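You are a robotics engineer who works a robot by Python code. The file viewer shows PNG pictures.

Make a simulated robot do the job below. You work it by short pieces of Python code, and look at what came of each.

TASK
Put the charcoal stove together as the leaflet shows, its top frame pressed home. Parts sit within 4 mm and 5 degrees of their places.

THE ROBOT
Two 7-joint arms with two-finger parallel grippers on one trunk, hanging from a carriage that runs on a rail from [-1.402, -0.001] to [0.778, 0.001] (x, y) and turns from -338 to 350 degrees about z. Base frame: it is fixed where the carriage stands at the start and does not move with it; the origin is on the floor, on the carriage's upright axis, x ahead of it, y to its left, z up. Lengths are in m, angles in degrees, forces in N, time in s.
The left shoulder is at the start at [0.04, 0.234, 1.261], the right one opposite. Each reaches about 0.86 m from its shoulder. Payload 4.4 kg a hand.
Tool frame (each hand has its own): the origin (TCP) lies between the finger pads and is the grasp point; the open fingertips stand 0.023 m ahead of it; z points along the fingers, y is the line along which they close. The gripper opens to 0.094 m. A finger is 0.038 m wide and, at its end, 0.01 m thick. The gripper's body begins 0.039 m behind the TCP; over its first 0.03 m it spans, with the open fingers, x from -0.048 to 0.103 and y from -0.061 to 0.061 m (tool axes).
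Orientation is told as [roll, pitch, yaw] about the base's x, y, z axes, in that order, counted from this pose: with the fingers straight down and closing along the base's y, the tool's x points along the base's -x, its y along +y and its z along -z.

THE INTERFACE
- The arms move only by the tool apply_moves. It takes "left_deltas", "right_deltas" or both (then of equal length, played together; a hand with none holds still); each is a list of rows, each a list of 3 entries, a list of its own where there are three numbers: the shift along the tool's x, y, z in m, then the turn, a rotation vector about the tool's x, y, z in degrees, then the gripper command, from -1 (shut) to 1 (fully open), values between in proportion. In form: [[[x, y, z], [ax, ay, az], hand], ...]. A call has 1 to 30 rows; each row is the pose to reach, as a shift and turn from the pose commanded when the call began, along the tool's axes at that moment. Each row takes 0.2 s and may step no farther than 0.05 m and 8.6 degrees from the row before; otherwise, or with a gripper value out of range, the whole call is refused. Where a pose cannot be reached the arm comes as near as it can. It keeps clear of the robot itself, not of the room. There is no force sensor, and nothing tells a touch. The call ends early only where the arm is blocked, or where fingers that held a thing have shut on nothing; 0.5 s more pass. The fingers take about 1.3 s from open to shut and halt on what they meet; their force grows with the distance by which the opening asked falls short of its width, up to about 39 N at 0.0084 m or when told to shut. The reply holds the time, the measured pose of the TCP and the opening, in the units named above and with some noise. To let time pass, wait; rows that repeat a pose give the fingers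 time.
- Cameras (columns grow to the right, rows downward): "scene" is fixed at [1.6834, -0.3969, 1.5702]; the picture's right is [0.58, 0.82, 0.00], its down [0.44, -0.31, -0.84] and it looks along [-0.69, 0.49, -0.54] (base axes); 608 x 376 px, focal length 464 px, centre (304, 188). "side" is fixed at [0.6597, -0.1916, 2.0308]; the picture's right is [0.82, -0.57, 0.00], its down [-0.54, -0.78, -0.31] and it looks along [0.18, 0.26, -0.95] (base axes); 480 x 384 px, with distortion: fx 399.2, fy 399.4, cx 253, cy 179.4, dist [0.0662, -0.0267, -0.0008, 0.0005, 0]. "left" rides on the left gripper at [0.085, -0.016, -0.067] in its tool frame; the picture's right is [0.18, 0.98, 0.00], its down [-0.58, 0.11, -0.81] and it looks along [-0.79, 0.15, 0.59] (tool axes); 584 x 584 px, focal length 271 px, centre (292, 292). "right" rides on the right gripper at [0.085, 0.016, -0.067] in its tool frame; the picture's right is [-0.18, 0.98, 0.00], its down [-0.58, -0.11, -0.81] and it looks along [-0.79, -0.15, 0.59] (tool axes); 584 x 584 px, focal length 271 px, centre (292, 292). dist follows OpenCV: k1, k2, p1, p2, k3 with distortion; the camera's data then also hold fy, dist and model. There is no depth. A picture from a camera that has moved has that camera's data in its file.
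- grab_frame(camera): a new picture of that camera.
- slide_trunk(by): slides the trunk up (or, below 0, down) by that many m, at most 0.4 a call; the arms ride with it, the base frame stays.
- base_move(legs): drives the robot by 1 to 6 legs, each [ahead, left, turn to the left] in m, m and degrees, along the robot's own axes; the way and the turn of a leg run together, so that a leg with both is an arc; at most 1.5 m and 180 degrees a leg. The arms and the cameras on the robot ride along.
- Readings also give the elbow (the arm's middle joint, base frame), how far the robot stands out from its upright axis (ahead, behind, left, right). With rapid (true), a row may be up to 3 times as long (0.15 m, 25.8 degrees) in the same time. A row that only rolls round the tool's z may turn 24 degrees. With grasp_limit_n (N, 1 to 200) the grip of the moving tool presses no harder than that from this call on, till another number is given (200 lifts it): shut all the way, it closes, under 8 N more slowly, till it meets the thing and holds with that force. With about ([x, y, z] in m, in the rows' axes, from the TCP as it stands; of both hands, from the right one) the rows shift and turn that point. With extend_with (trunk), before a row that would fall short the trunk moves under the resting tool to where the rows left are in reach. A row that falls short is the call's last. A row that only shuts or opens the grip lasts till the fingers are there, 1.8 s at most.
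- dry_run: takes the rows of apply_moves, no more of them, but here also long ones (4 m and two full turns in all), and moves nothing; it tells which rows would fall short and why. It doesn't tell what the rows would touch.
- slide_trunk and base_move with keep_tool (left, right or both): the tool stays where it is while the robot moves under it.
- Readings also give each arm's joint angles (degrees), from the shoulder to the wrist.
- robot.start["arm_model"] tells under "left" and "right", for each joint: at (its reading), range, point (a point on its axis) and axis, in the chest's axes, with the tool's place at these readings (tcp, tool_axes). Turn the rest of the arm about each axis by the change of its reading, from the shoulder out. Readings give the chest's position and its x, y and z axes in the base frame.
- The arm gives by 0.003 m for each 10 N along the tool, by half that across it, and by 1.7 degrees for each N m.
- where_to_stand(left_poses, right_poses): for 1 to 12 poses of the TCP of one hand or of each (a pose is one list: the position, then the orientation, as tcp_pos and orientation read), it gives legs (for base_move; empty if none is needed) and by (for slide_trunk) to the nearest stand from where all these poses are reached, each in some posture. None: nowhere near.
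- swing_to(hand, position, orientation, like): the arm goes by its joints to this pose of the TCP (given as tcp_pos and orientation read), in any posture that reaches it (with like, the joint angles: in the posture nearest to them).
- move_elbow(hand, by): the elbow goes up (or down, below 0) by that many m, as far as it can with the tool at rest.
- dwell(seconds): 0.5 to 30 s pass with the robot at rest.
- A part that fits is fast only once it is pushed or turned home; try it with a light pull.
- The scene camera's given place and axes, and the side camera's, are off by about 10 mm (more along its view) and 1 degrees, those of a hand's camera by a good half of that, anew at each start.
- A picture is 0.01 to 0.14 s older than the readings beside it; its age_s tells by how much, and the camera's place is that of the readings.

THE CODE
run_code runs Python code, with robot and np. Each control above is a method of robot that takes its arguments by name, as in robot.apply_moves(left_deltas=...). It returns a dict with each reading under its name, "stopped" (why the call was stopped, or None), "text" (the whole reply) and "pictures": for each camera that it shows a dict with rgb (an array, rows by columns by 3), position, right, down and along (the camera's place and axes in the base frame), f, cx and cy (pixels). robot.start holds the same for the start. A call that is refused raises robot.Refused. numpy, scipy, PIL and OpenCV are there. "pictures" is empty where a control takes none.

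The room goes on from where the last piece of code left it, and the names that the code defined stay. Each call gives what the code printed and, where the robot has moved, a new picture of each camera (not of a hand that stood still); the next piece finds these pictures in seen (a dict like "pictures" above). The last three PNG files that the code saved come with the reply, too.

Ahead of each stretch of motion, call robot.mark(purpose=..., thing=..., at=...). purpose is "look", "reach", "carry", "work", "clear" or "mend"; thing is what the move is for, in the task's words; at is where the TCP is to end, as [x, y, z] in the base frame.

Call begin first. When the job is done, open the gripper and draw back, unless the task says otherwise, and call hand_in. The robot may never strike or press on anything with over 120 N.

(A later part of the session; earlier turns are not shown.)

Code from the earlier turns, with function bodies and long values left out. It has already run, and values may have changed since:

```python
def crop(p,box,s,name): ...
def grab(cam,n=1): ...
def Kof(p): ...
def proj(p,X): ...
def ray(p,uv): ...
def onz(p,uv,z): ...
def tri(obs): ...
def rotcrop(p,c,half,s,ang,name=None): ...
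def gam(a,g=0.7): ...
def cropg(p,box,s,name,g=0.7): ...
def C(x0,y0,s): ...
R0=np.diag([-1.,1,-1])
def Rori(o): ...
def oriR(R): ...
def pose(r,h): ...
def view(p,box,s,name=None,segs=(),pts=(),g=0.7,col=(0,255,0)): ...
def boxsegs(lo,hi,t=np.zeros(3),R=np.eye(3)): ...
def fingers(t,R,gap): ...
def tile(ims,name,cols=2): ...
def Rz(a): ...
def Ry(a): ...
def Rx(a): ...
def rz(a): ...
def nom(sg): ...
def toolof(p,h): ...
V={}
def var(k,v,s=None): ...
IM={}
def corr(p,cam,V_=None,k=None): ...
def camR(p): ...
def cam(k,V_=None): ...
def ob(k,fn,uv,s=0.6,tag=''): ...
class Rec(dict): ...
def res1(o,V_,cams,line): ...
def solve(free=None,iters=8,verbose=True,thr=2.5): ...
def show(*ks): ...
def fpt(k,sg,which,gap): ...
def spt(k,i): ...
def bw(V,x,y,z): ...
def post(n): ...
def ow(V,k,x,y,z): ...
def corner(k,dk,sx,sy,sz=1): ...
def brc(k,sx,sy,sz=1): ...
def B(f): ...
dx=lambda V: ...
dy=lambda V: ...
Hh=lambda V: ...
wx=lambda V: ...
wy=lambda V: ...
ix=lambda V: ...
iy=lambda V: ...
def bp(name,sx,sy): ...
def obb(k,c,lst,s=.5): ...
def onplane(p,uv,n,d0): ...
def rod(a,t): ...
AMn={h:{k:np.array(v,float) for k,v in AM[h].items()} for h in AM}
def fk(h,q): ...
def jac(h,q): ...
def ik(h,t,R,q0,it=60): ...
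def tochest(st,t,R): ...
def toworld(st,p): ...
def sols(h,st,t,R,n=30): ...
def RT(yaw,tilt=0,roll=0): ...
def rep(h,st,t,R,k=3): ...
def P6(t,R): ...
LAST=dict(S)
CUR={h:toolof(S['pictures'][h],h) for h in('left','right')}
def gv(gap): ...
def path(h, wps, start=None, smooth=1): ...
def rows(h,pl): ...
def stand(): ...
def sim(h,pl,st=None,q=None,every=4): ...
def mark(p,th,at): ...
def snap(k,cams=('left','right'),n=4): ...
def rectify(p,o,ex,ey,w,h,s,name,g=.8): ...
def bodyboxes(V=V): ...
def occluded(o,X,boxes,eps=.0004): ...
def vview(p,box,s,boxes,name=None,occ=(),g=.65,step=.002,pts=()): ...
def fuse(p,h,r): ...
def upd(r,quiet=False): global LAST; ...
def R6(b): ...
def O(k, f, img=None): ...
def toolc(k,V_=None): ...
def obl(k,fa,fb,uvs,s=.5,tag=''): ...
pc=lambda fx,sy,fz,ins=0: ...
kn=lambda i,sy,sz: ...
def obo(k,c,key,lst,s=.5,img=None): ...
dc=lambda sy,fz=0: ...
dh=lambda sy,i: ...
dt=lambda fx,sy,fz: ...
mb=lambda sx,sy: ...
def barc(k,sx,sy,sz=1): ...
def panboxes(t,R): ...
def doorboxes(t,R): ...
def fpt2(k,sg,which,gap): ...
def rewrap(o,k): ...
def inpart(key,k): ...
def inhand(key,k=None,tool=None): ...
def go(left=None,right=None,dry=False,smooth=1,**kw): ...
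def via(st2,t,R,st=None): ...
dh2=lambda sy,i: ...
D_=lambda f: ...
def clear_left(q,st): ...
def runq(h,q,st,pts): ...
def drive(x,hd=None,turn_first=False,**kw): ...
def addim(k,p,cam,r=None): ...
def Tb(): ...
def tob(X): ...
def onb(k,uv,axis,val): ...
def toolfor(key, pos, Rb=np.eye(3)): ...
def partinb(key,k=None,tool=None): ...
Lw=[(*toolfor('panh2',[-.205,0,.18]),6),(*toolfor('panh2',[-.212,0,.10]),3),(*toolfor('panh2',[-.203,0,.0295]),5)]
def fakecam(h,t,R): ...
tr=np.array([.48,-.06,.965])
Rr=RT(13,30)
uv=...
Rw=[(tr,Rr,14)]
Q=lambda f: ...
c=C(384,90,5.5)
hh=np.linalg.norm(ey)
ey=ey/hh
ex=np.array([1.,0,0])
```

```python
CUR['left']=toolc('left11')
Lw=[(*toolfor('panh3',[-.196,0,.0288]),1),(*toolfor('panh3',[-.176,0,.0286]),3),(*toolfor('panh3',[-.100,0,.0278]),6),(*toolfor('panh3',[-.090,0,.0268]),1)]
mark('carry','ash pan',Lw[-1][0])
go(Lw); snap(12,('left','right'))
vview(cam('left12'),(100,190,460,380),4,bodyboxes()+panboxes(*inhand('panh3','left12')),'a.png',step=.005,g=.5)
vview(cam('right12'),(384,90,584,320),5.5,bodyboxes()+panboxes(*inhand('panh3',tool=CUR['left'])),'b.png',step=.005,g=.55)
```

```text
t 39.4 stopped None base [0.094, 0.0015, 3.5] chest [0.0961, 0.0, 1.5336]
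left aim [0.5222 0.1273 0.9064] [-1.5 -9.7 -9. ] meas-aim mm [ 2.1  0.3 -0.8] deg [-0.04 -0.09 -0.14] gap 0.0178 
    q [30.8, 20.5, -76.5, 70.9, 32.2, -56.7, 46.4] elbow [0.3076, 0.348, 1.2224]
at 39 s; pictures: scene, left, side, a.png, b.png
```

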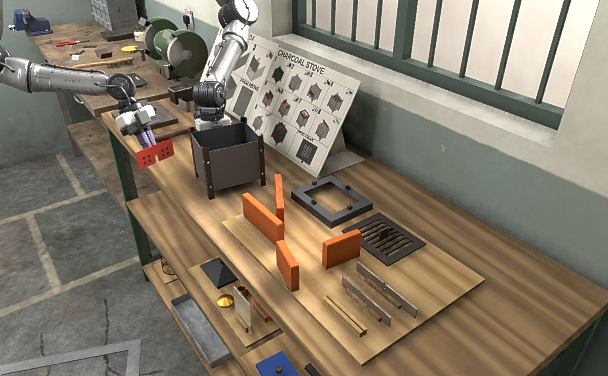

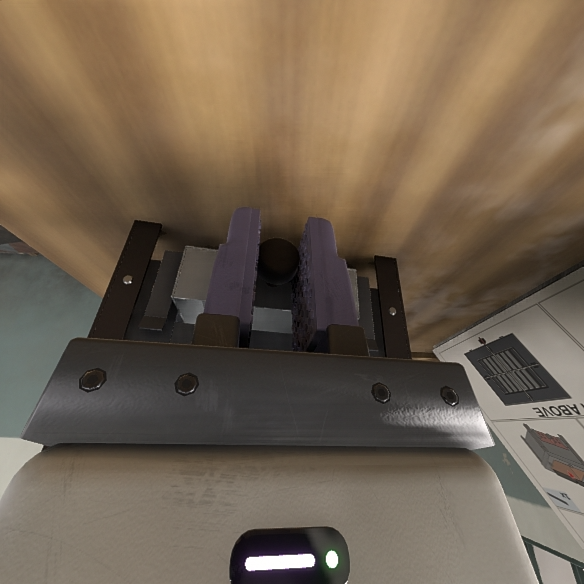

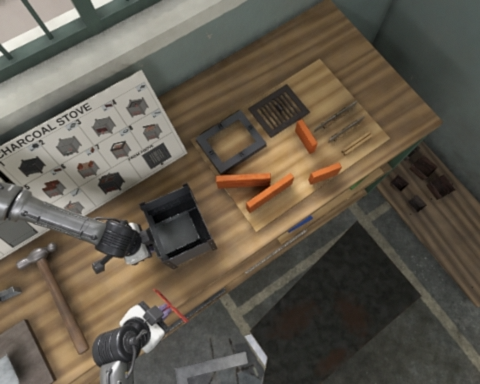

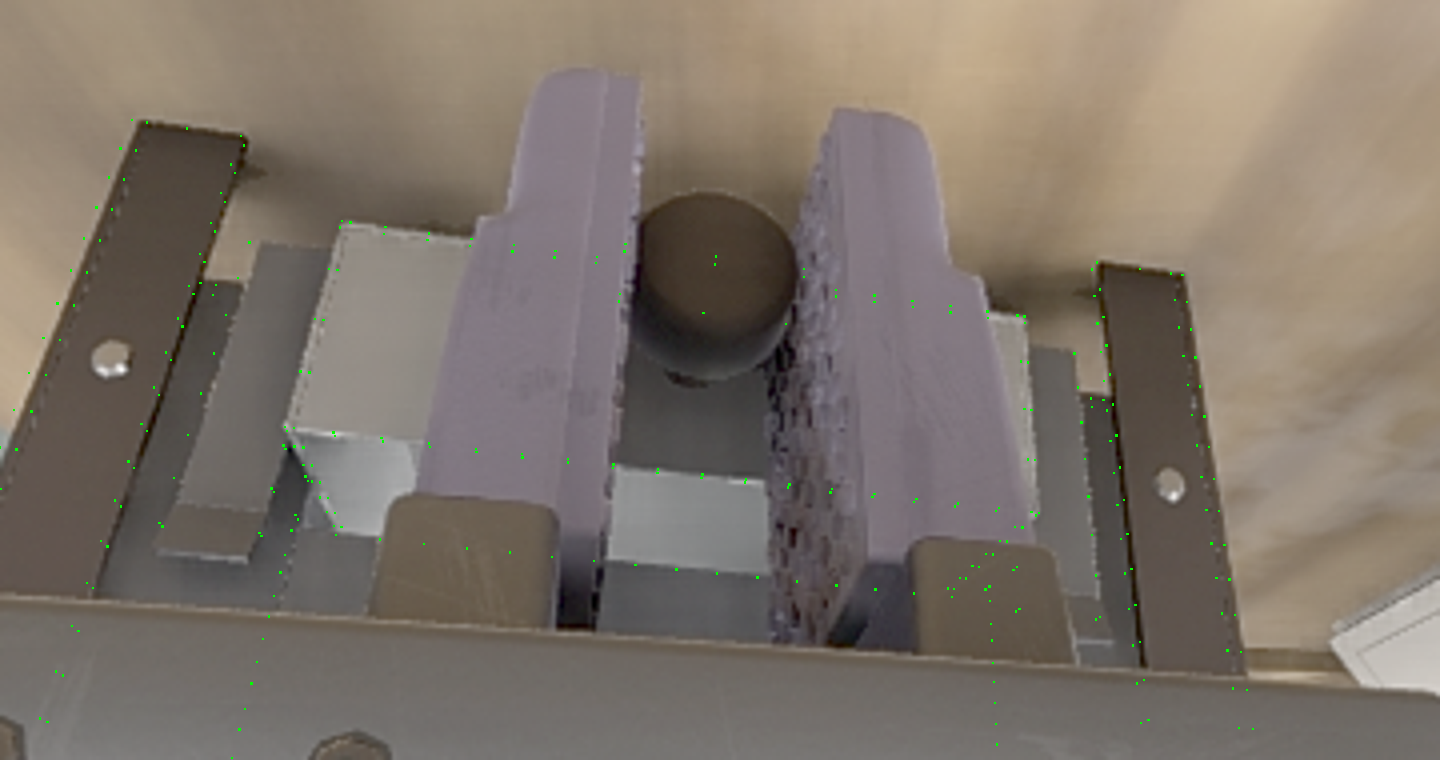

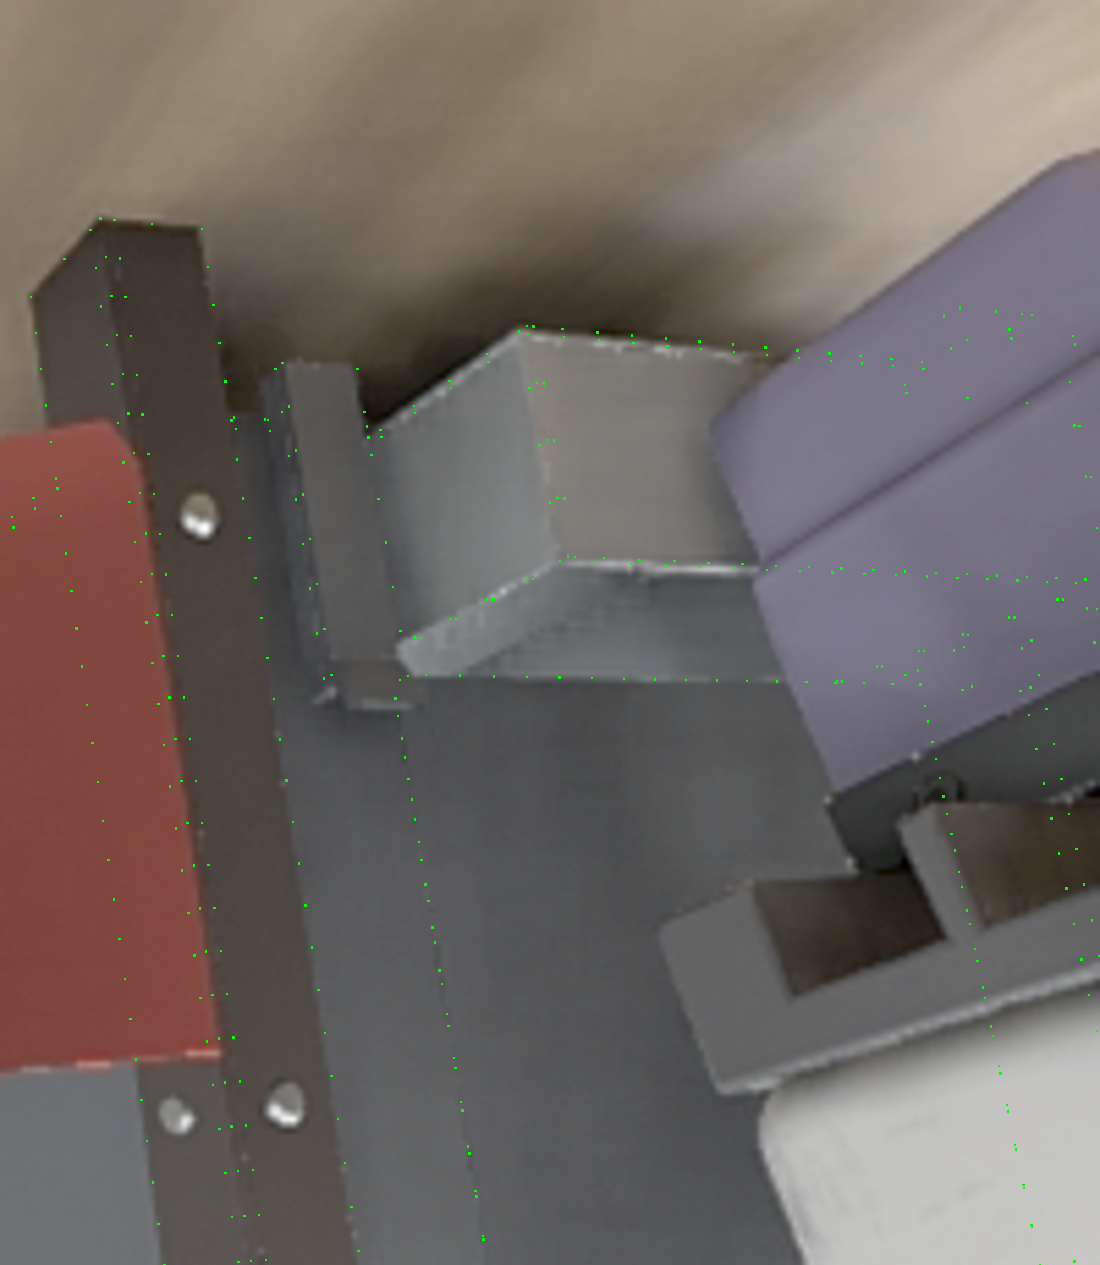

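```python
obb('left12',C(100,190,4),[('pb',-1,-1,(137,118)),('pby',-1,-1,(249,132)),('rx0',-1,-1,(111,358)),('rx0',-1,1,(1170,485)),('pb',-1,1,(1188,271)),('pby',-1,1,(1099,259)),('gbo',-1,-1,(258,240)),('gbo',-1,1,(1076,349)),('gto',-1,-1,(156,550)),('gti',-1,-1,(248,560)),('gto',-1,1,(1114,642))],.5)
solve(verbose=False); show('body','guide','i_left12'); print(partinb('panh3','left12'))
CUR['left']=toolc('left12'); Rb=Tb()[1]
cor=np.array([-.0188,0,.0228])
def atcorner(x,z,tilt): R=Rb@Ry(-tilt)@R0; return bw(V,x,0,z)-R@cor,R
x0,_,z0=tob(CUR['left'][0]+CUR['left'][1]@cor); print(x0,z0)
Lw=[(None,None,1,gv(.027)),(*atcorner(x0+.002,z0+.001,16),1),(*atcorner(x0+.007,z0+.002,23),1),(*atcorner(x0+.013,z0+.003,30),1),(*atcorner(x0+.019,.040,35),1),(*atcorner(-.0655,.040,36),1),(*atcorner(-.0625,.040,36),1)]
mark('work','ash pan',Lw[-1][0])
go(Lw,smooth=0); snap(13,('left','right'))
PANB=lambda x=-.0625:panboxes(bw(V,x,0,.0264),Tb()[1])
vview(cam('left13'),(100,190,460,380),4,bodyboxes()+PANB(),'a.png',step=.005,g=.5)
V['i_right13']=V['i_right11'].copy()
for k in('position','R','tool'): IM['right13'][k]=IM['right11'][k]
vview(cam('right13'),(420,140,584,260),8,bodyboxes()+PANB(),'b.png',step=.005,g=.55)
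```

```text
body [ 0.6336  0.1092 -9.0569] +- [0.0004 0.0003 0.0624]
guide [0.0045 0.0495 0.0609 0.0199 0.0668 0.0026] +- [0.0002 0.0001 0.0001 0.0002 0.0002 0.0002]
i_left12 [-0.0005  0.0005 -0.0006 -0.0373 -0.0243  0.0196] +- [0.0004 0.0004 0.0004 0.0929 0.0904 0.0657]
(array([-0.0882, -0.0001,  0.0269]), array([-0.0136, -0.1408, -0.1653]))
-0.08869070926524278 0.036540690113561425
t 41.7 stopped None base [0.094, 0.0015, 3.5] chest [0.0965, 0.0005, 1.5313]
left aim [0.5436 0.1236 0.898 ] [ -0.  -36.   -9.1] meas-aim mm [-0.8  0.  -0.4] deg [-0.06 -0.05  0.01] gap 0.0268 
    q [23.2, 20.5, -73.2, 70.9, -6.0, -41.1, 68.2] elbow [0.2663, 0.3492, 1.2038]
at 42 s; pictures: scene, left, side, a.png, b.png
```

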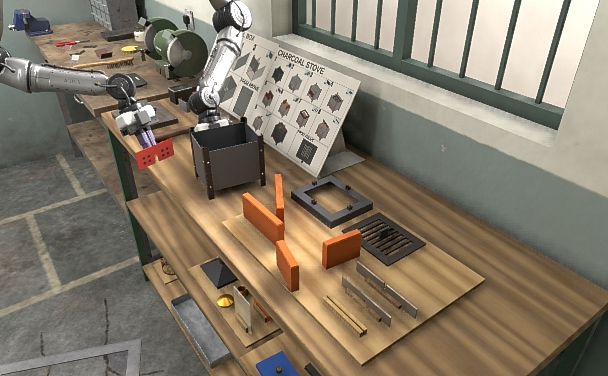

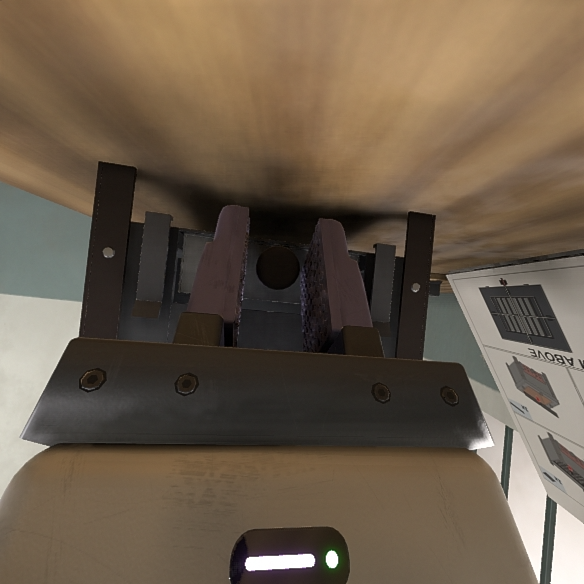

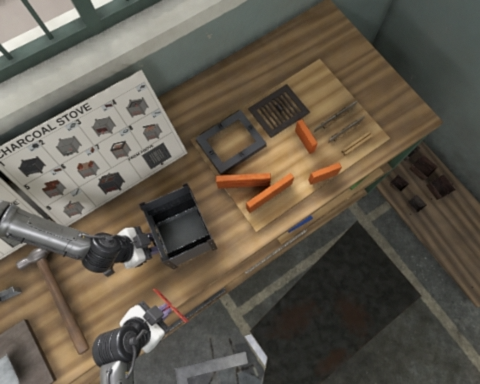

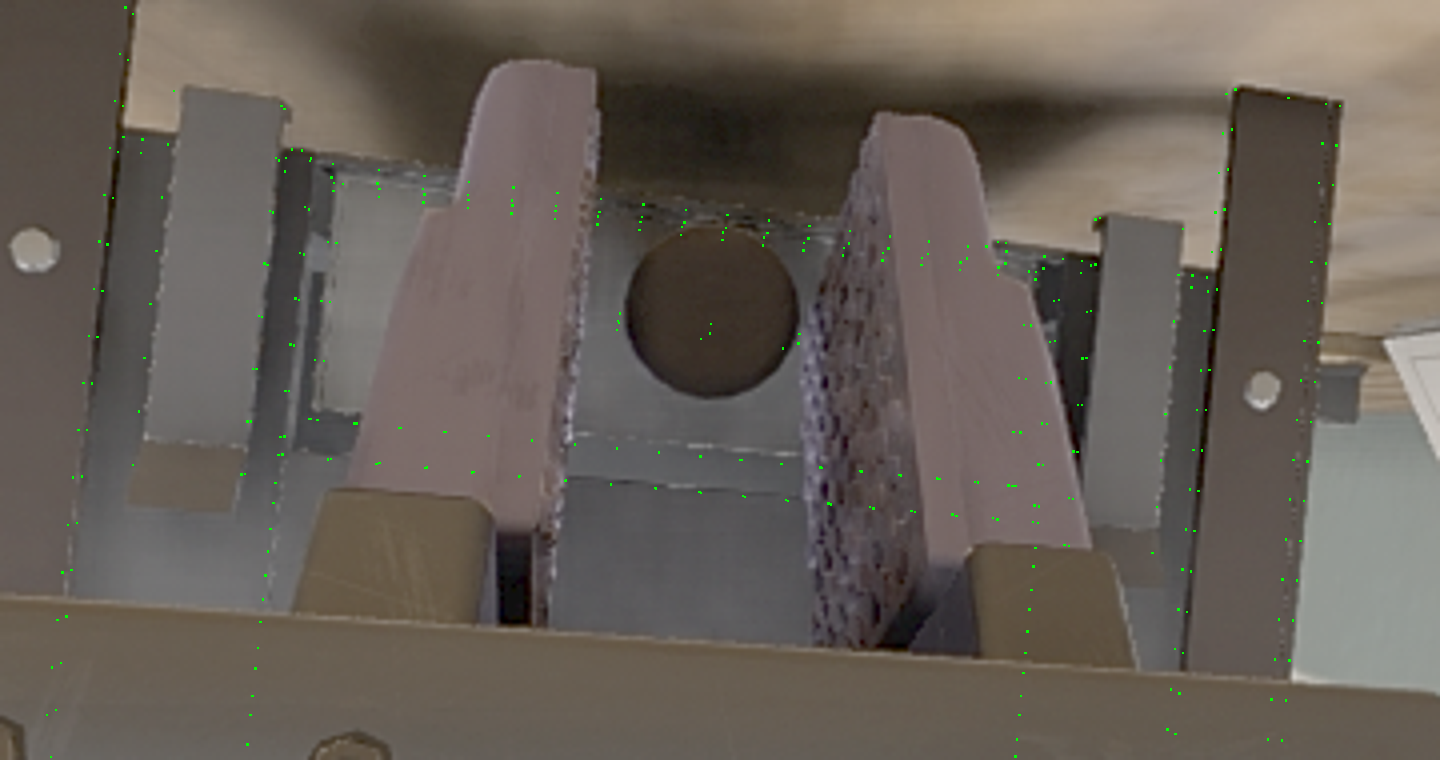

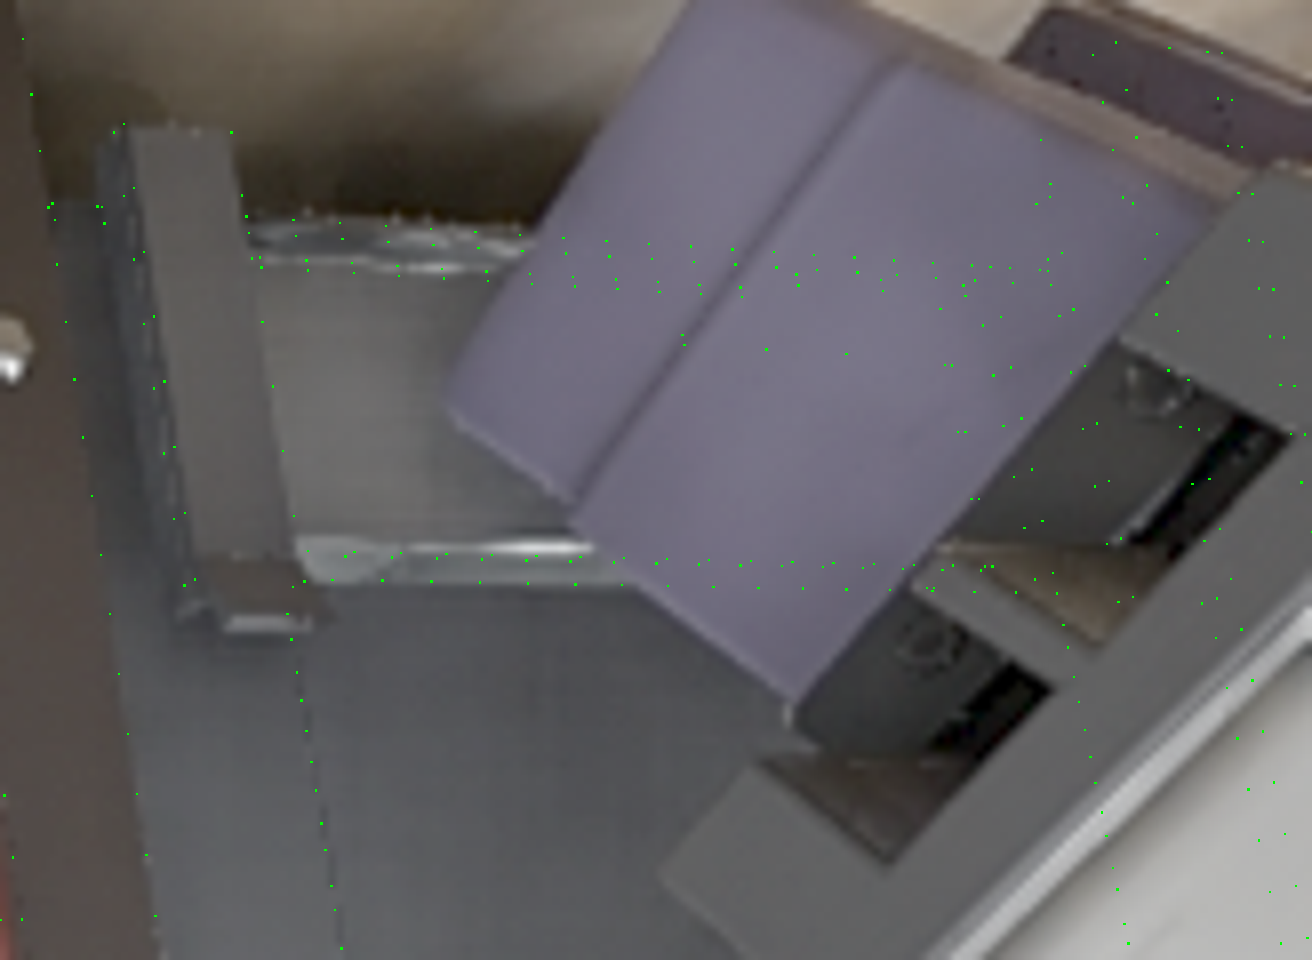

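```python
c=C(100,190,4)
obb('left13',c,[('rx0',-1,-1,(35,250)),('rx0',-1,1,(1263,390)),('pb',-1,1,(1345,99)),('pby',-1,1,(1232,83)),('gbo',-1,-1,(183,85)),('gbi',-1,-1,(284,98)),('gbo',-1,1,(1184,221)),('gbi',-1,1,(1107,212)),('gto',-1,-1,(126,503)),('gti',-1,-1,(235,513)),('gto',-1,1,(1163,590))],.5)
obb('left13',C(0,0,1),[('pb',-1,-1,(98.7,161.5)),('pby',-1,-1,(136.5,166.5))],.8)
var('panb',[-.0625,0,.0262,0,0,0],np.array([.01,.01,.0005,.01,.01,1]))
def OB(key,f): return lambda V:bw(V,*(V[key][:3]+R6(V[key])@np.array(f(V),float)))
ob('left13',OB('panb',pc(0,-1,0)),c(334,174),.6,'pb');ob('left13',OB('panb',pc(0,-1,1)),c(314,411),.6,'pb');ob('left13',OB('panb',kn(2,0,0)),c(713,311),.5,'pb')
obl('left13',OB('panb',pc(0,-1,1)),OB('panb',pc(0,1,1)),[c(580,436),c(795,456)])
c=C(420,140,8); c_=lambda u,v:c(u,v)+[.3,0]
obl('right11',OB('panb',pc(0,-1,1)),OB('panb',pc(0,1,1)),[c_(550,546)],.4); obl('right11',OB('panb',pc(0,-1,0)),OB('panb',pc(0,1,0)),[c_(430,264)],.4)
solve(verbose=False); show('zb','body','wall','guide','i_left13','panb','c_left')
t,R=toolc('left13'); print('corner',tob(t+R@cor))
CUR['left']=toolc('left13'); CUR['right']=toolc('right11')
Lw=[(*atcorner(-.095,.052,34),2),(bw(V,-.125,.03,.14),RT(-15,22),4),([.55,.265,1.10],RT(-55,0),8)]
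Rw=[(None,None,5),(*toolfor('doorh',[-.10,-.04,.132]),7),(*toolfor('doorh',[-.085,0,.132]),2),(*toolfor('doorh',[-.073,0,.130]),2)]
go(Lw,Rw,dry=True)
```

```text
zb [0.8505] +- [0.0005]
body [ 0.6337  0.1093 -9.0569] +- [0.0004 0.0003 0.0612]
wall [0.0016 0.1444 0.0265] +- [0.0003 0.0004 0.0003]
guide [0.0045 0.0497 0.0609 0.0199 0.0669 0.0026] +- [0.0002 0.0001 0.0001 0.0002 0.0002 0.0002]
i_left13 [-0.0005  0.0008 -0.0003 -0.0019 -0.037   0.0105] +- [0.0004 0.0004 0.0004 0.0934 0.0891 0.0617]
panb [-0.0635 -0.0003  0.0263 -0.0004 -0.0001  0.3914] +- [0.0006 0.0002 0.0002 0.01   0.01   0.6011]
c_left [0.0053 0.0001 0.0004 0.2367 0.328  0.5681] +- [0.0001 0.0003 0.0004 0.0621 0.0633 0.0455]
corner [-0.0636 -0.0007  0.0406]
left 17 max step 0.021 5.7
   left 3 True [0.513 0.14  0.941] [ 25.  28. -76.  86.   6. -51.  61.] [0.26 0.4  1.22]
   left 7 True [0.522 0.179 1.011] [ 36.  37. -79.  97.  31. -60.  42.] [0.3  0.45 1.28]
   left 11 True [0.539 0.232 1.066] [ 48.  43. -84.  99.  52. -67.  15.] [0.33 0.48 1.34]
   left 15 True [0.55  0.265 1.1  ] [ 55.  45. -85.  98.  62. -74.  -3.] [0.34 0.49 1.37]
   left 16 True [0.55  0.265 1.1  ] [ 55.  45. -85.  98.  62. -74.  -3.] [0.34 0.49 1.37]
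right 17 max step 0.022 3.2
   right 3 True [ 0.481 -0.059  0.965] [ 16.  25. -67.  95.  -2. -62.  62.] [ 0.26 -0.36  1.2 ]
   right 7 True [ 0.487 -0.006  0.971] [ 16.  16. -66.  90.  -6. -69.  67.] [ 0.27 -0.3   1.18]
   right 11 True [0.498 0.08  0.981] [ 18.   0. -64.  77. -13. -77.  77.] [ 0.27 -0.2   1.18]
   right 15 True [0.529 0.126 0.98 ] [ 23.  -8. -63.  63. -13. -74.  79.] [ 0.3  -0.14  1.2 ]
   right 16 True [0.532 0.125 0.98 ] [ 23.  -8. -63.  63. -13. -73.  78.] [ 0.3  -0.14  1.2 ]
every row is in reach
at 42 s; pictures: scene, side
```

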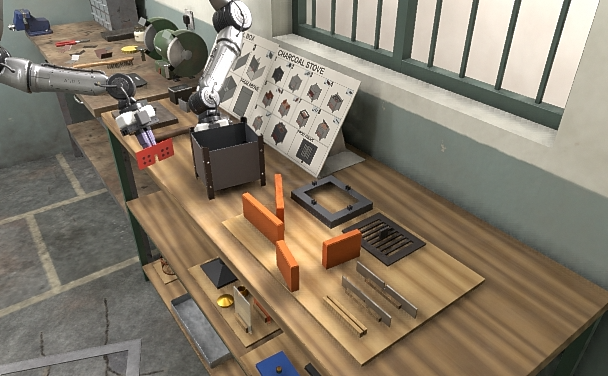

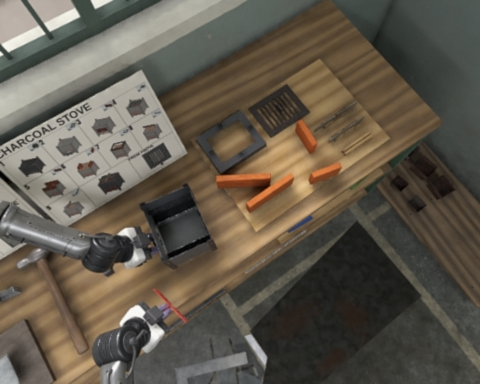

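```python
Lw=[(*atcorner(-.095,.052,34),2),(bw(V,-.125,.03,.14),RT(-15,22),4),([.535,.225,1.055],RT(-38,8),4),([.585,.27,1.07],RT(-58,0),4)]
mark('carry','door',Rw[-1][0])
go(Lw,Rw); snap(14,('left','right'))
vview(cam('right14'),(90,30,510,380),3.5,bodyboxes()+PANB(-.0635)+doorboxes(*inhand('doorh','right14')),'a.png',step=.005,g=.5)
u,v=proj(cam('left14'),bw(V,-.07,0,.08))[0].astype(int); print(u,v)
vview(cam('left14'),(u-80,v-100,u+100,v+100),6,bodyboxes()+doorboxes(*inhand('doorh','right14')),'b.png',step=.005,g=.55)
```

```text
t 45.4 stopped None base [0.094, 0.0016, 3.5] chest [0.0978, 0.0006, 1.5321]
left aim [0.585 0.27  1.07 ] [  0.   0. -58.] meas-aim mm [ 0.8 -0.3  0.1] deg [0.06 0.11 0.13] gap 0.0268 
    q [54.2, 40.6, -85.5, 86.7, 63.3, -70.2, -11.3] elbow [0.3593, 0.472, 1.3575]
right aim [0.532  0.1255 0.98  ] [  0.1 -30.   -9.1] meas-aim mm [-0.6  0.5 -0.5] deg [-0.32 -0.11  0.11] gap 0.0033 
    q [22.5, -8.9, -62.9, 62.1, -13.6, -73.1, 78.4] elbow [0.3009, -0.1389, 1.1973]
166 235
at 45 s; pictures: scene, right, left, side, a.png, b.png
```

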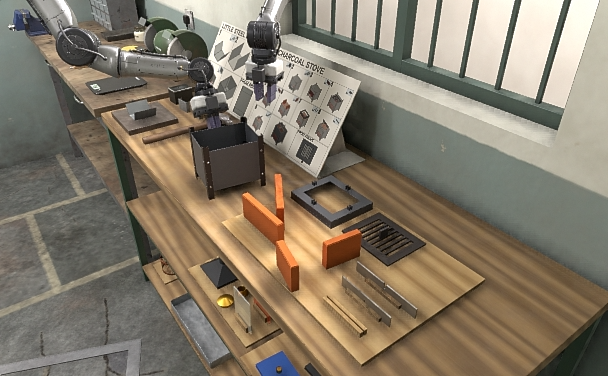

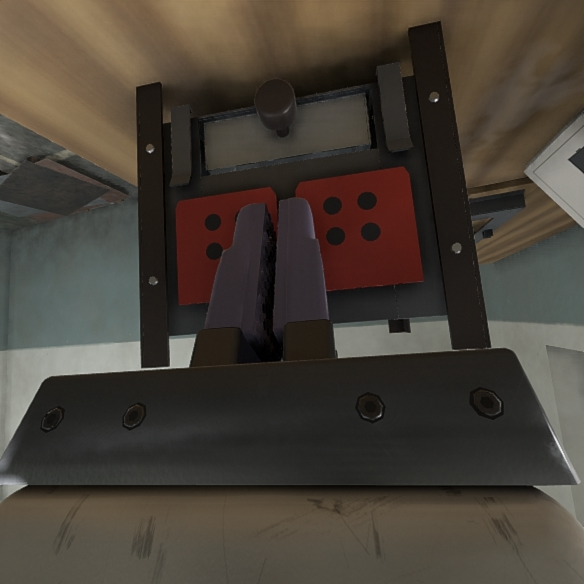

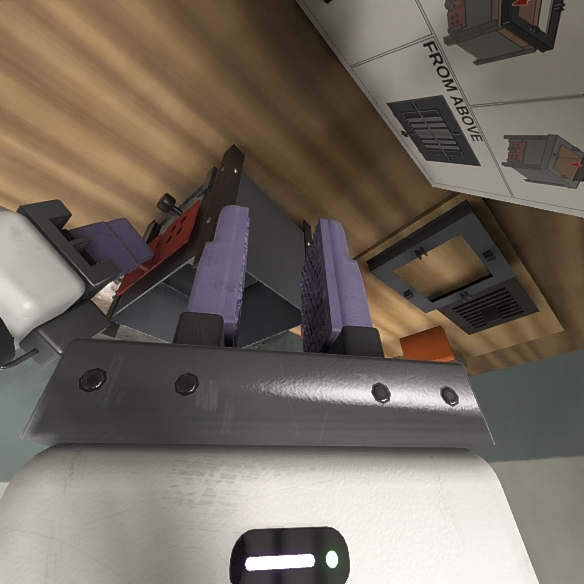

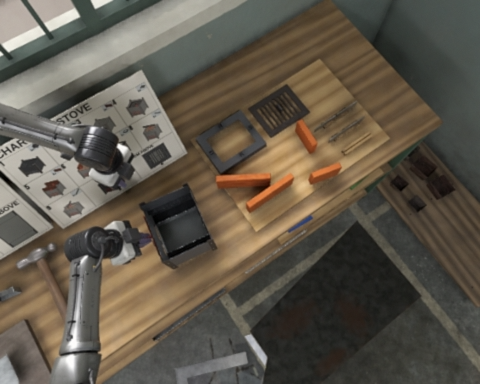

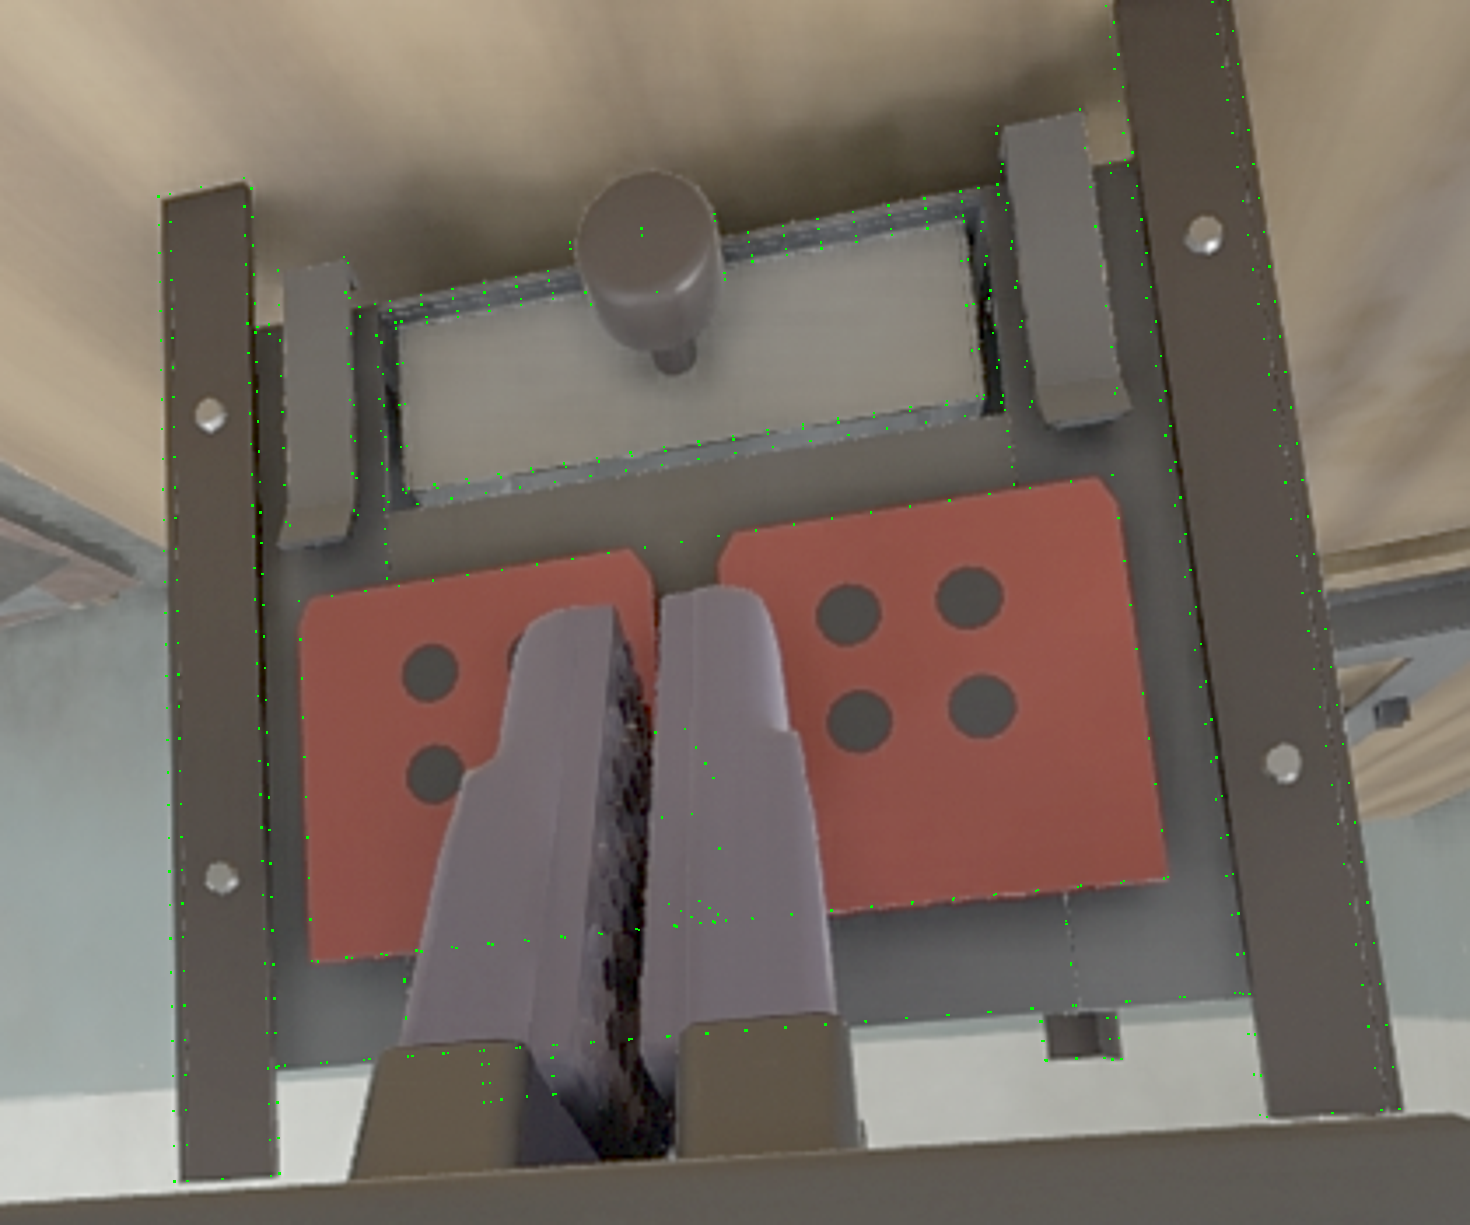

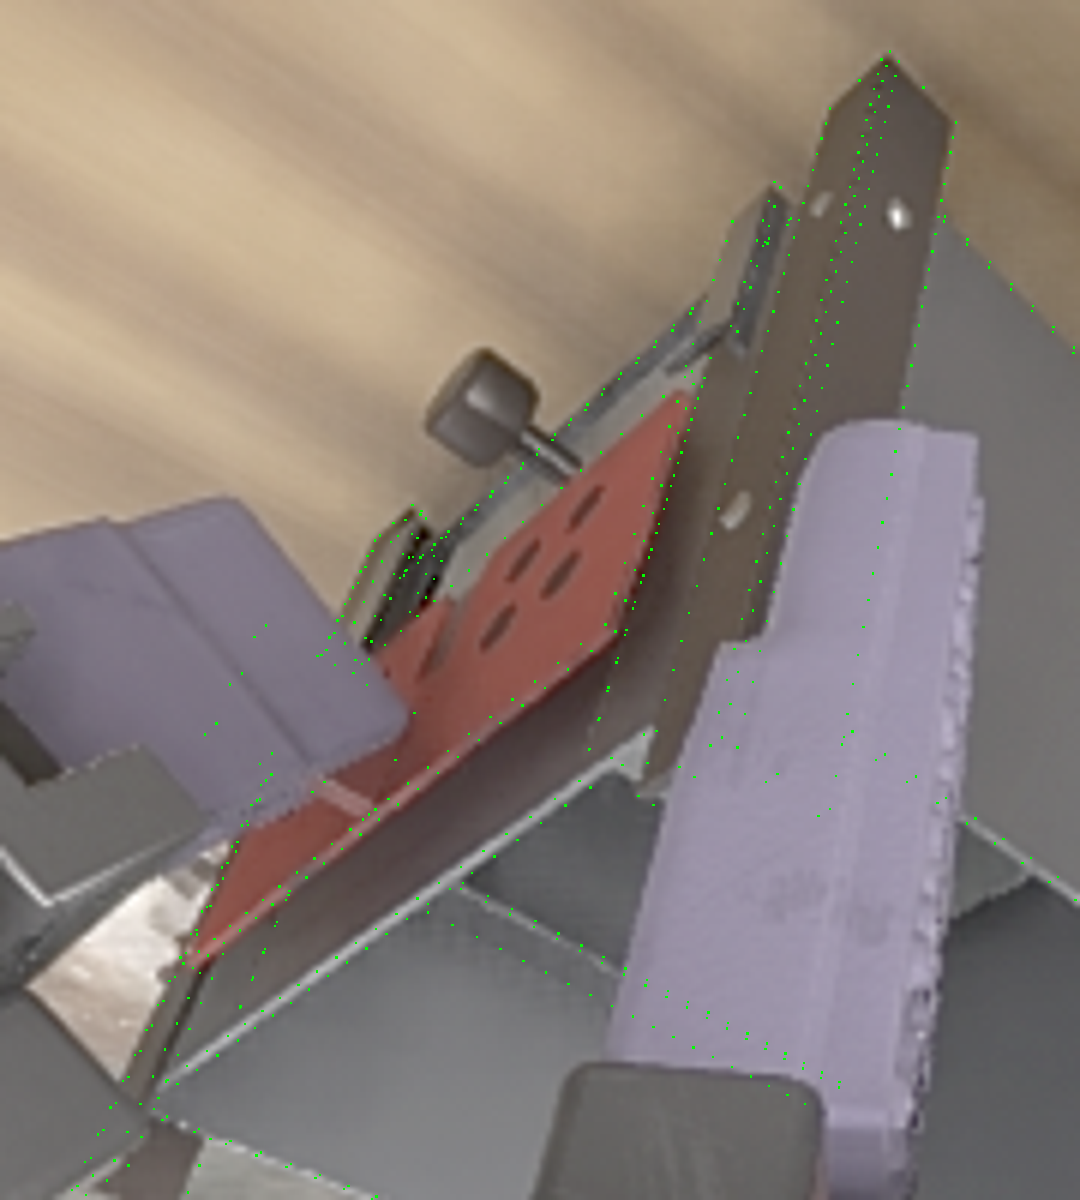

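```python
c=C(90,30,3.5)
obb('right14',c,[('pb',-1,-1,(161,198)),('pby',-1,-1,(249,180)),('rx0',-1,-1,(210,415)),('rx1',-1,-1,(221,878)),('rx0',-1,1,(1204,235)),('rx1',-1,1,(1284,763)),('pt',-1,-1,(179,1184)),('pty',-1,-1,(276,1179)),('pty',-1,1,(1272,1116)),('pt',-1,1,(1405,1109)),('gbo',-1,-1,(283,269)),('gbi',-1,-1,(347,258)),('gbi',-1,1,(1003,127)),('gbo',-1,1,(1083,112)),('gto',-1,-1,(278,543)),('gto',-1,1,(1130,407)),('gti',-1,1,(1047,419)),('ot',-1,1,(1005,413)),('ot',-1,-1,(386,513))],.4)
for f,uv in [(pc(0,-1,0),(397,326)),(pc(0,-1,1),(406,493)),(pc(0,1,0),(964,219)),(pc(0,1,1),(985,399)),(kn(2,0,0),(646,238))]: ob('right14',OB('panb',f),c(*uv),.5,'pb')
c=C(86,135,6)
obb('left14',c,[('pb',-1,1,(886,50)),('pby',-1,1,(826,110)),('pbx',-1,1,(953,122)),('rx0',-1,1,(822,204)),('ry0',-1,1,(898,214)),('rx1',-1,1,(735,511)),('gbo',-1,1,(772,183)),('gbi',-1,-1,(411,508))],.5)
obo('left14',c,'doorh',[(dh2(1,1),(586,507)),(dh2(1,0),(523,560)),(dh(1,1),(561,574)),(dh(1,0),(499,627)),(dc(1),(612,632)),(dc(-1),(187,960))],.5,'right14')
solve(verbose=False); show('zb','body','bdim','guide','i_right14','panb','doorh','c_right')
print(partinb('doorh','right14'))
for f in (dc(-1,1),dc(1,1)): print(tob(O('doorh',f,'right14')(V)))
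print('stop top',onb('right14',C(90,30,3.5)(355,283),1,-V['guide'][1]),onb('right14',C(90,30,3.5)(999,155),1,V['guide'][1]))
```

```text
zb [0.8505] +- [0.0005]
body [ 0.6336  0.1093 -9.0826] +- [0.0004 0.0003 0.0577]
bdim [0.0682 0.0832 0.16  ] +- [0.0001 0.0001 0.0002]
guide [0.0044 0.0497 0.0608 0.0199 0.0668 0.0028] +- [0.0002 0.0001 0.0001 0.0001 0.0002 0.0002]
i_right14 [-0.0007  0.0001  0.0002  0.0772  0.0168  0.0576] +- [0.0004 0.0003 0.0003 0.071  0.0722 0.051 ]
panb [-0.0628 -0.0004  0.0262 -0.0004  0.0001 -0.0799] +- [0.0003 0.0001 0.0002 0.01   0.01   0.1987]
doorh [ 0.0269  0.     -0.015  -0.1811 30.2414 -0.2095] +- [0.0003 0.0001 0.0004 0.1785 0.3224 0.2223]
c_right [ 0.0026 -0.0003  0.012  -0.2308  0.599  -0.6752] +- [0.0001 0.0003 0.0003 0.0609 0.0609 0.045 ]
(array([-0.0726, -0.0002,  0.1292]), array([-0.251 ,  0.1526, -0.0179]))
[-0.0728 -0.0585  0.0757]
[-0.0728  0.0576  0.0752]
stop top [-0.0683 -0.0497  0.0222] [-0.0673  0.0497  0.021 ]
at 45 s; pictures: none, as the robot has not moved
```

```python
CUR['right']=toolc('right14')
Rw=[(*toolfor('doorh',[-.0692,0,.124]),2),(*toolfor('doorh',[-.0685,0,.110]),3),(*toolfor('doorh',[-.0684,0,.080]),4),(*toolfor('doorh',[-.0684,0,.0757]),1)]
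mark('carry','door',Rw[-1][0])
go(right=Rw); snap(15,('left','right'))
vview(cam('right15'),(120,110,500,380),4,bodyboxes()+doorboxes(*inhand('doorh','right15')),'a.png',step=.005,g=.5)
```

```text
t 48.1 stopped None base [0.094, 0.0015, 3.5] chest [0.0978, 0.0005, 1.5323]
right aim [0.5356 0.1249 0.9257] [  0.1 -30.2  -8.9] meas-aim mm [-0.1 -0.7  1.4] deg [ 0.18 -0.09 -0.05] gap 0.0033 
    q [27.2, -11.4, -71.7, 46.2, -8.8, -62.2, 87.5] elbow [0.3199, -0.1201, 1.2172]
at 48 s; pictures: scene, right, side, a.png
```

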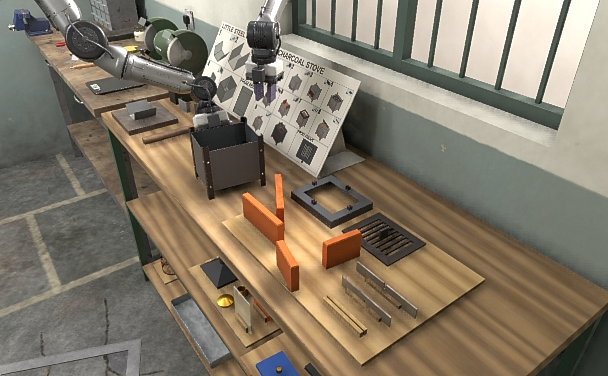

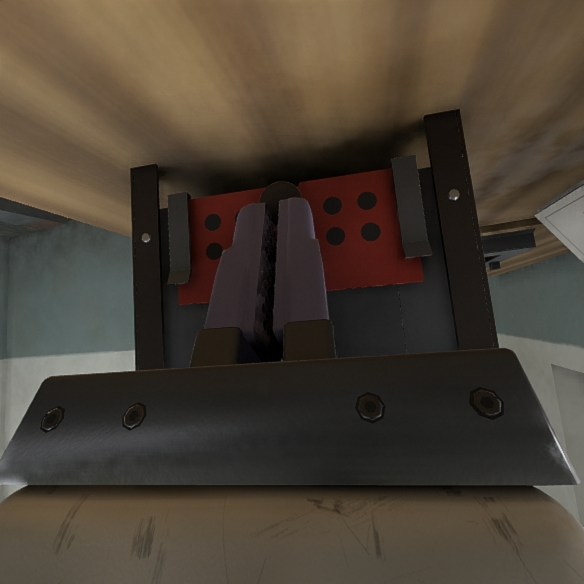

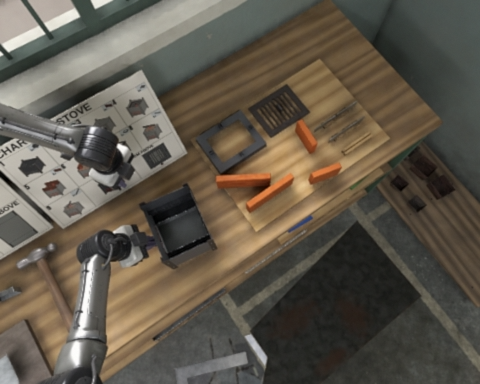

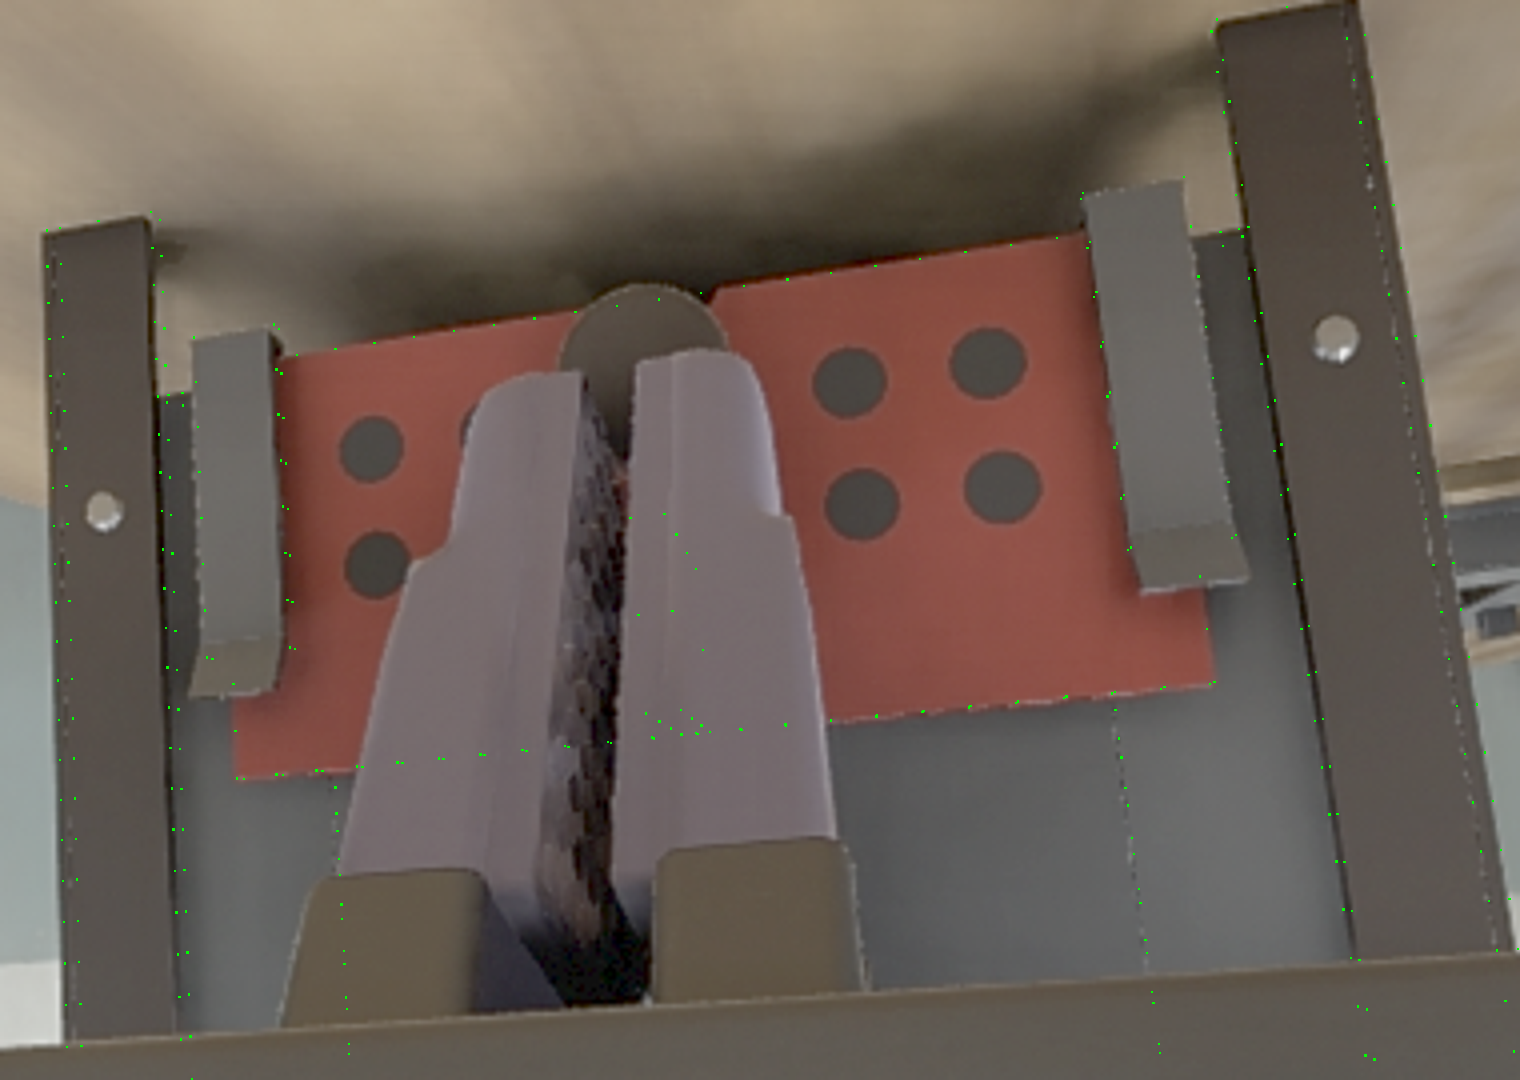

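```python
ql=np.array(LAST['left_joint angles']); qr=np.array(LAST['right_joint angles'])
def trial(h,q,seq):
    for st,t,R,name in seq:
        (q,ok),=runq(h,q,st,[(t,R)]); lo,hi=AMn[h]['range'].T
        print('  ',h,name,ok,q.round(0),toworld(st,fk(h,q)[2][3]).round(2),clear_left(q,st)[0] if h=='left' else '')
for sa,sb in [((.28,-8,1.533),(.58,-8,1.533)),((.22,-5,1.47),(.52,-5,1.47))]:
    print(sa,sb)
    trial('left',ql,[(sb,[1.094,.275,.89],RT(-89),'grate'),(sa,bw(V,0,0,.21),RT(-9),'above'),(sa,bw(V,0,0,.115),RT(-9),'in'),(sa,[.862,.133,.943],RT(-31),'L1'),(sa,bw(V,.056,0,.26),RT(-99),'above'),(sa,bw(V,.056,0,.175),RT(-99),'in'),(sb,[1.098,.14,.943],RT(-96),'S2'),(sa,bw(V,0,.07,.26),RT(-9),'above'),(sa,[.905,.21,.885],RT(0),'frame')])
    trial('right',qr,[(sb,[.904,.057,.943],RT(0),'L2'),(sa,bw(V,-.056,0,.26),RT(81),'above'),(sa,bw(V,-.056,0,.175),RT(81),'in'),(sb,[1.071,.013,.943],RT(-14),'S1'),(sa,bw(V,0,-.07,.26),RT(-9),'above'),(sa,bw(V,0,-.07,.175),RT(-9),'in')])
```

```text
(0.28, -8, 1.533) (0.58, -8, 1.533)
   left grate True [ 41.  34. -89.  53.  70. -45. -54.] [0.89 0.38 1.29] 0.115
   left above True [ 34.  41. -78. 114.  42. -83.  71.] [0.56 0.42 1.29] 0.096
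   left in True [ 30.  36. -81.  98.  37. -71.  67.] [0.54 0.4  1.26] 0.078
   left L1 True [ 47.  18. -79.  44.  62. -59.   7.] [0.63 0.28 1.29] 0.178
   left above True [ 56.  41. -93. 112.  56. -77. -15.] [0.63 0.41 1.36] 0.171
   left in True [ 50.  37. -96. 100.  50. -69. -18.] [0.62 0.39 1.32] 0.143
   left S2 True [ 48.  28. -93.  65.  62. -55. -41.] [0.93 0.34 1.3 ] 0.149
   left above True [ 39.  53. -78. 122.  49. -81.  68.] [0.55 0.48 1.34] 0.147
   left frame False [ 48.  18. -99.  29.  90. -45.  22.] [0.63 0.28 1.29] 0.177
   right L2 True [ 21.  -3. -71.  70.  19. -81.  59.] [ 0.73 -0.21  1.19] 
   right above True [ 40.  -5. -87.  93.  40. -98.   4.] [ 0.53 -0.2   1.25] 
   right in True [ 36.  -6. -91.  81.  36. -87.  -0.] [ 0.51 -0.2   1.23] 
   right S1 True [ 39. -15. -61.  29.  29. -65.  51.] [ 0.83 -0.15  1.27] 
   right above True [  27.    1.  -66.   98.   26. -107.   72.] [ 0.47 -0.24  1.2 ] 
   right in True [ 24.   1. -69.  86.  22. -94.  69.] [ 0.45 -0.24  1.19] 
(0.22, -5, 1.47) (0.52, -5, 1.47)
   left grate True [ 49.  30. -87.  49.  73. -54. -61.] [0.85 0.37 1.25] 0.088
   left above True [ 47.  38. -79. 111.  53. -86.  67.] [0.53 0.42 1.26] 0.075
   left in True [ 41.  34. -83.  98.  47. -76.  63.] [0.51 0.4  1.23] 0.054
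   left L1 True [ 56.   9. -79.  29.  68. -63.  -5.] [0.59 0.23 1.26] 0.2
   left above True [ 64.  37. -89. 106.  66. -82. -23.] [0.58 0.4  1.33] 0.146
   left in True [ 58.  34. -93.  97.  60. -74. -26.] [0.57 0.39 1.29] 0.116
   left S2 True [ 55.  23. -90.  59.  68. -62. -50.] [0.88 0.32 1.27] 0.13
   left above True [ 52.  50. -78. 118.  61. -86.  62.] [0.52 0.48 1.31] 0.115
   left frame False [ 54.   6. -97.   6. 100. -54.   5.] [0.58 0.21 1.25] 0.21
   right L2 True [ 26.  -2. -66.  75.  23. -89.  58.] [ 0.72 -0.21  1.14] 
   right above True [  46.   -5.  -79.   93.   46. -103.    2.] [ 0.52 -0.2   1.22] 
   right in True [ 42.  -5. -83.  83.  41. -93.  -2.] [ 0.49 -0.2   1.2 ] 
   right S1 True [ 45. -14. -56.  31.  32. -72.  49.] [ 0.82 -0.15  1.23] 
   right above True [  34.   -0.  -59.   97.   31. -113.   71.] [ 0.46 -0.23  1.17] 
   right in True [  31.    1.  -62.   87.   28. -101.   68.] [ 0.44 -0.23  1.15]
at 48 s; pictures: none, as the robot has not moved
```

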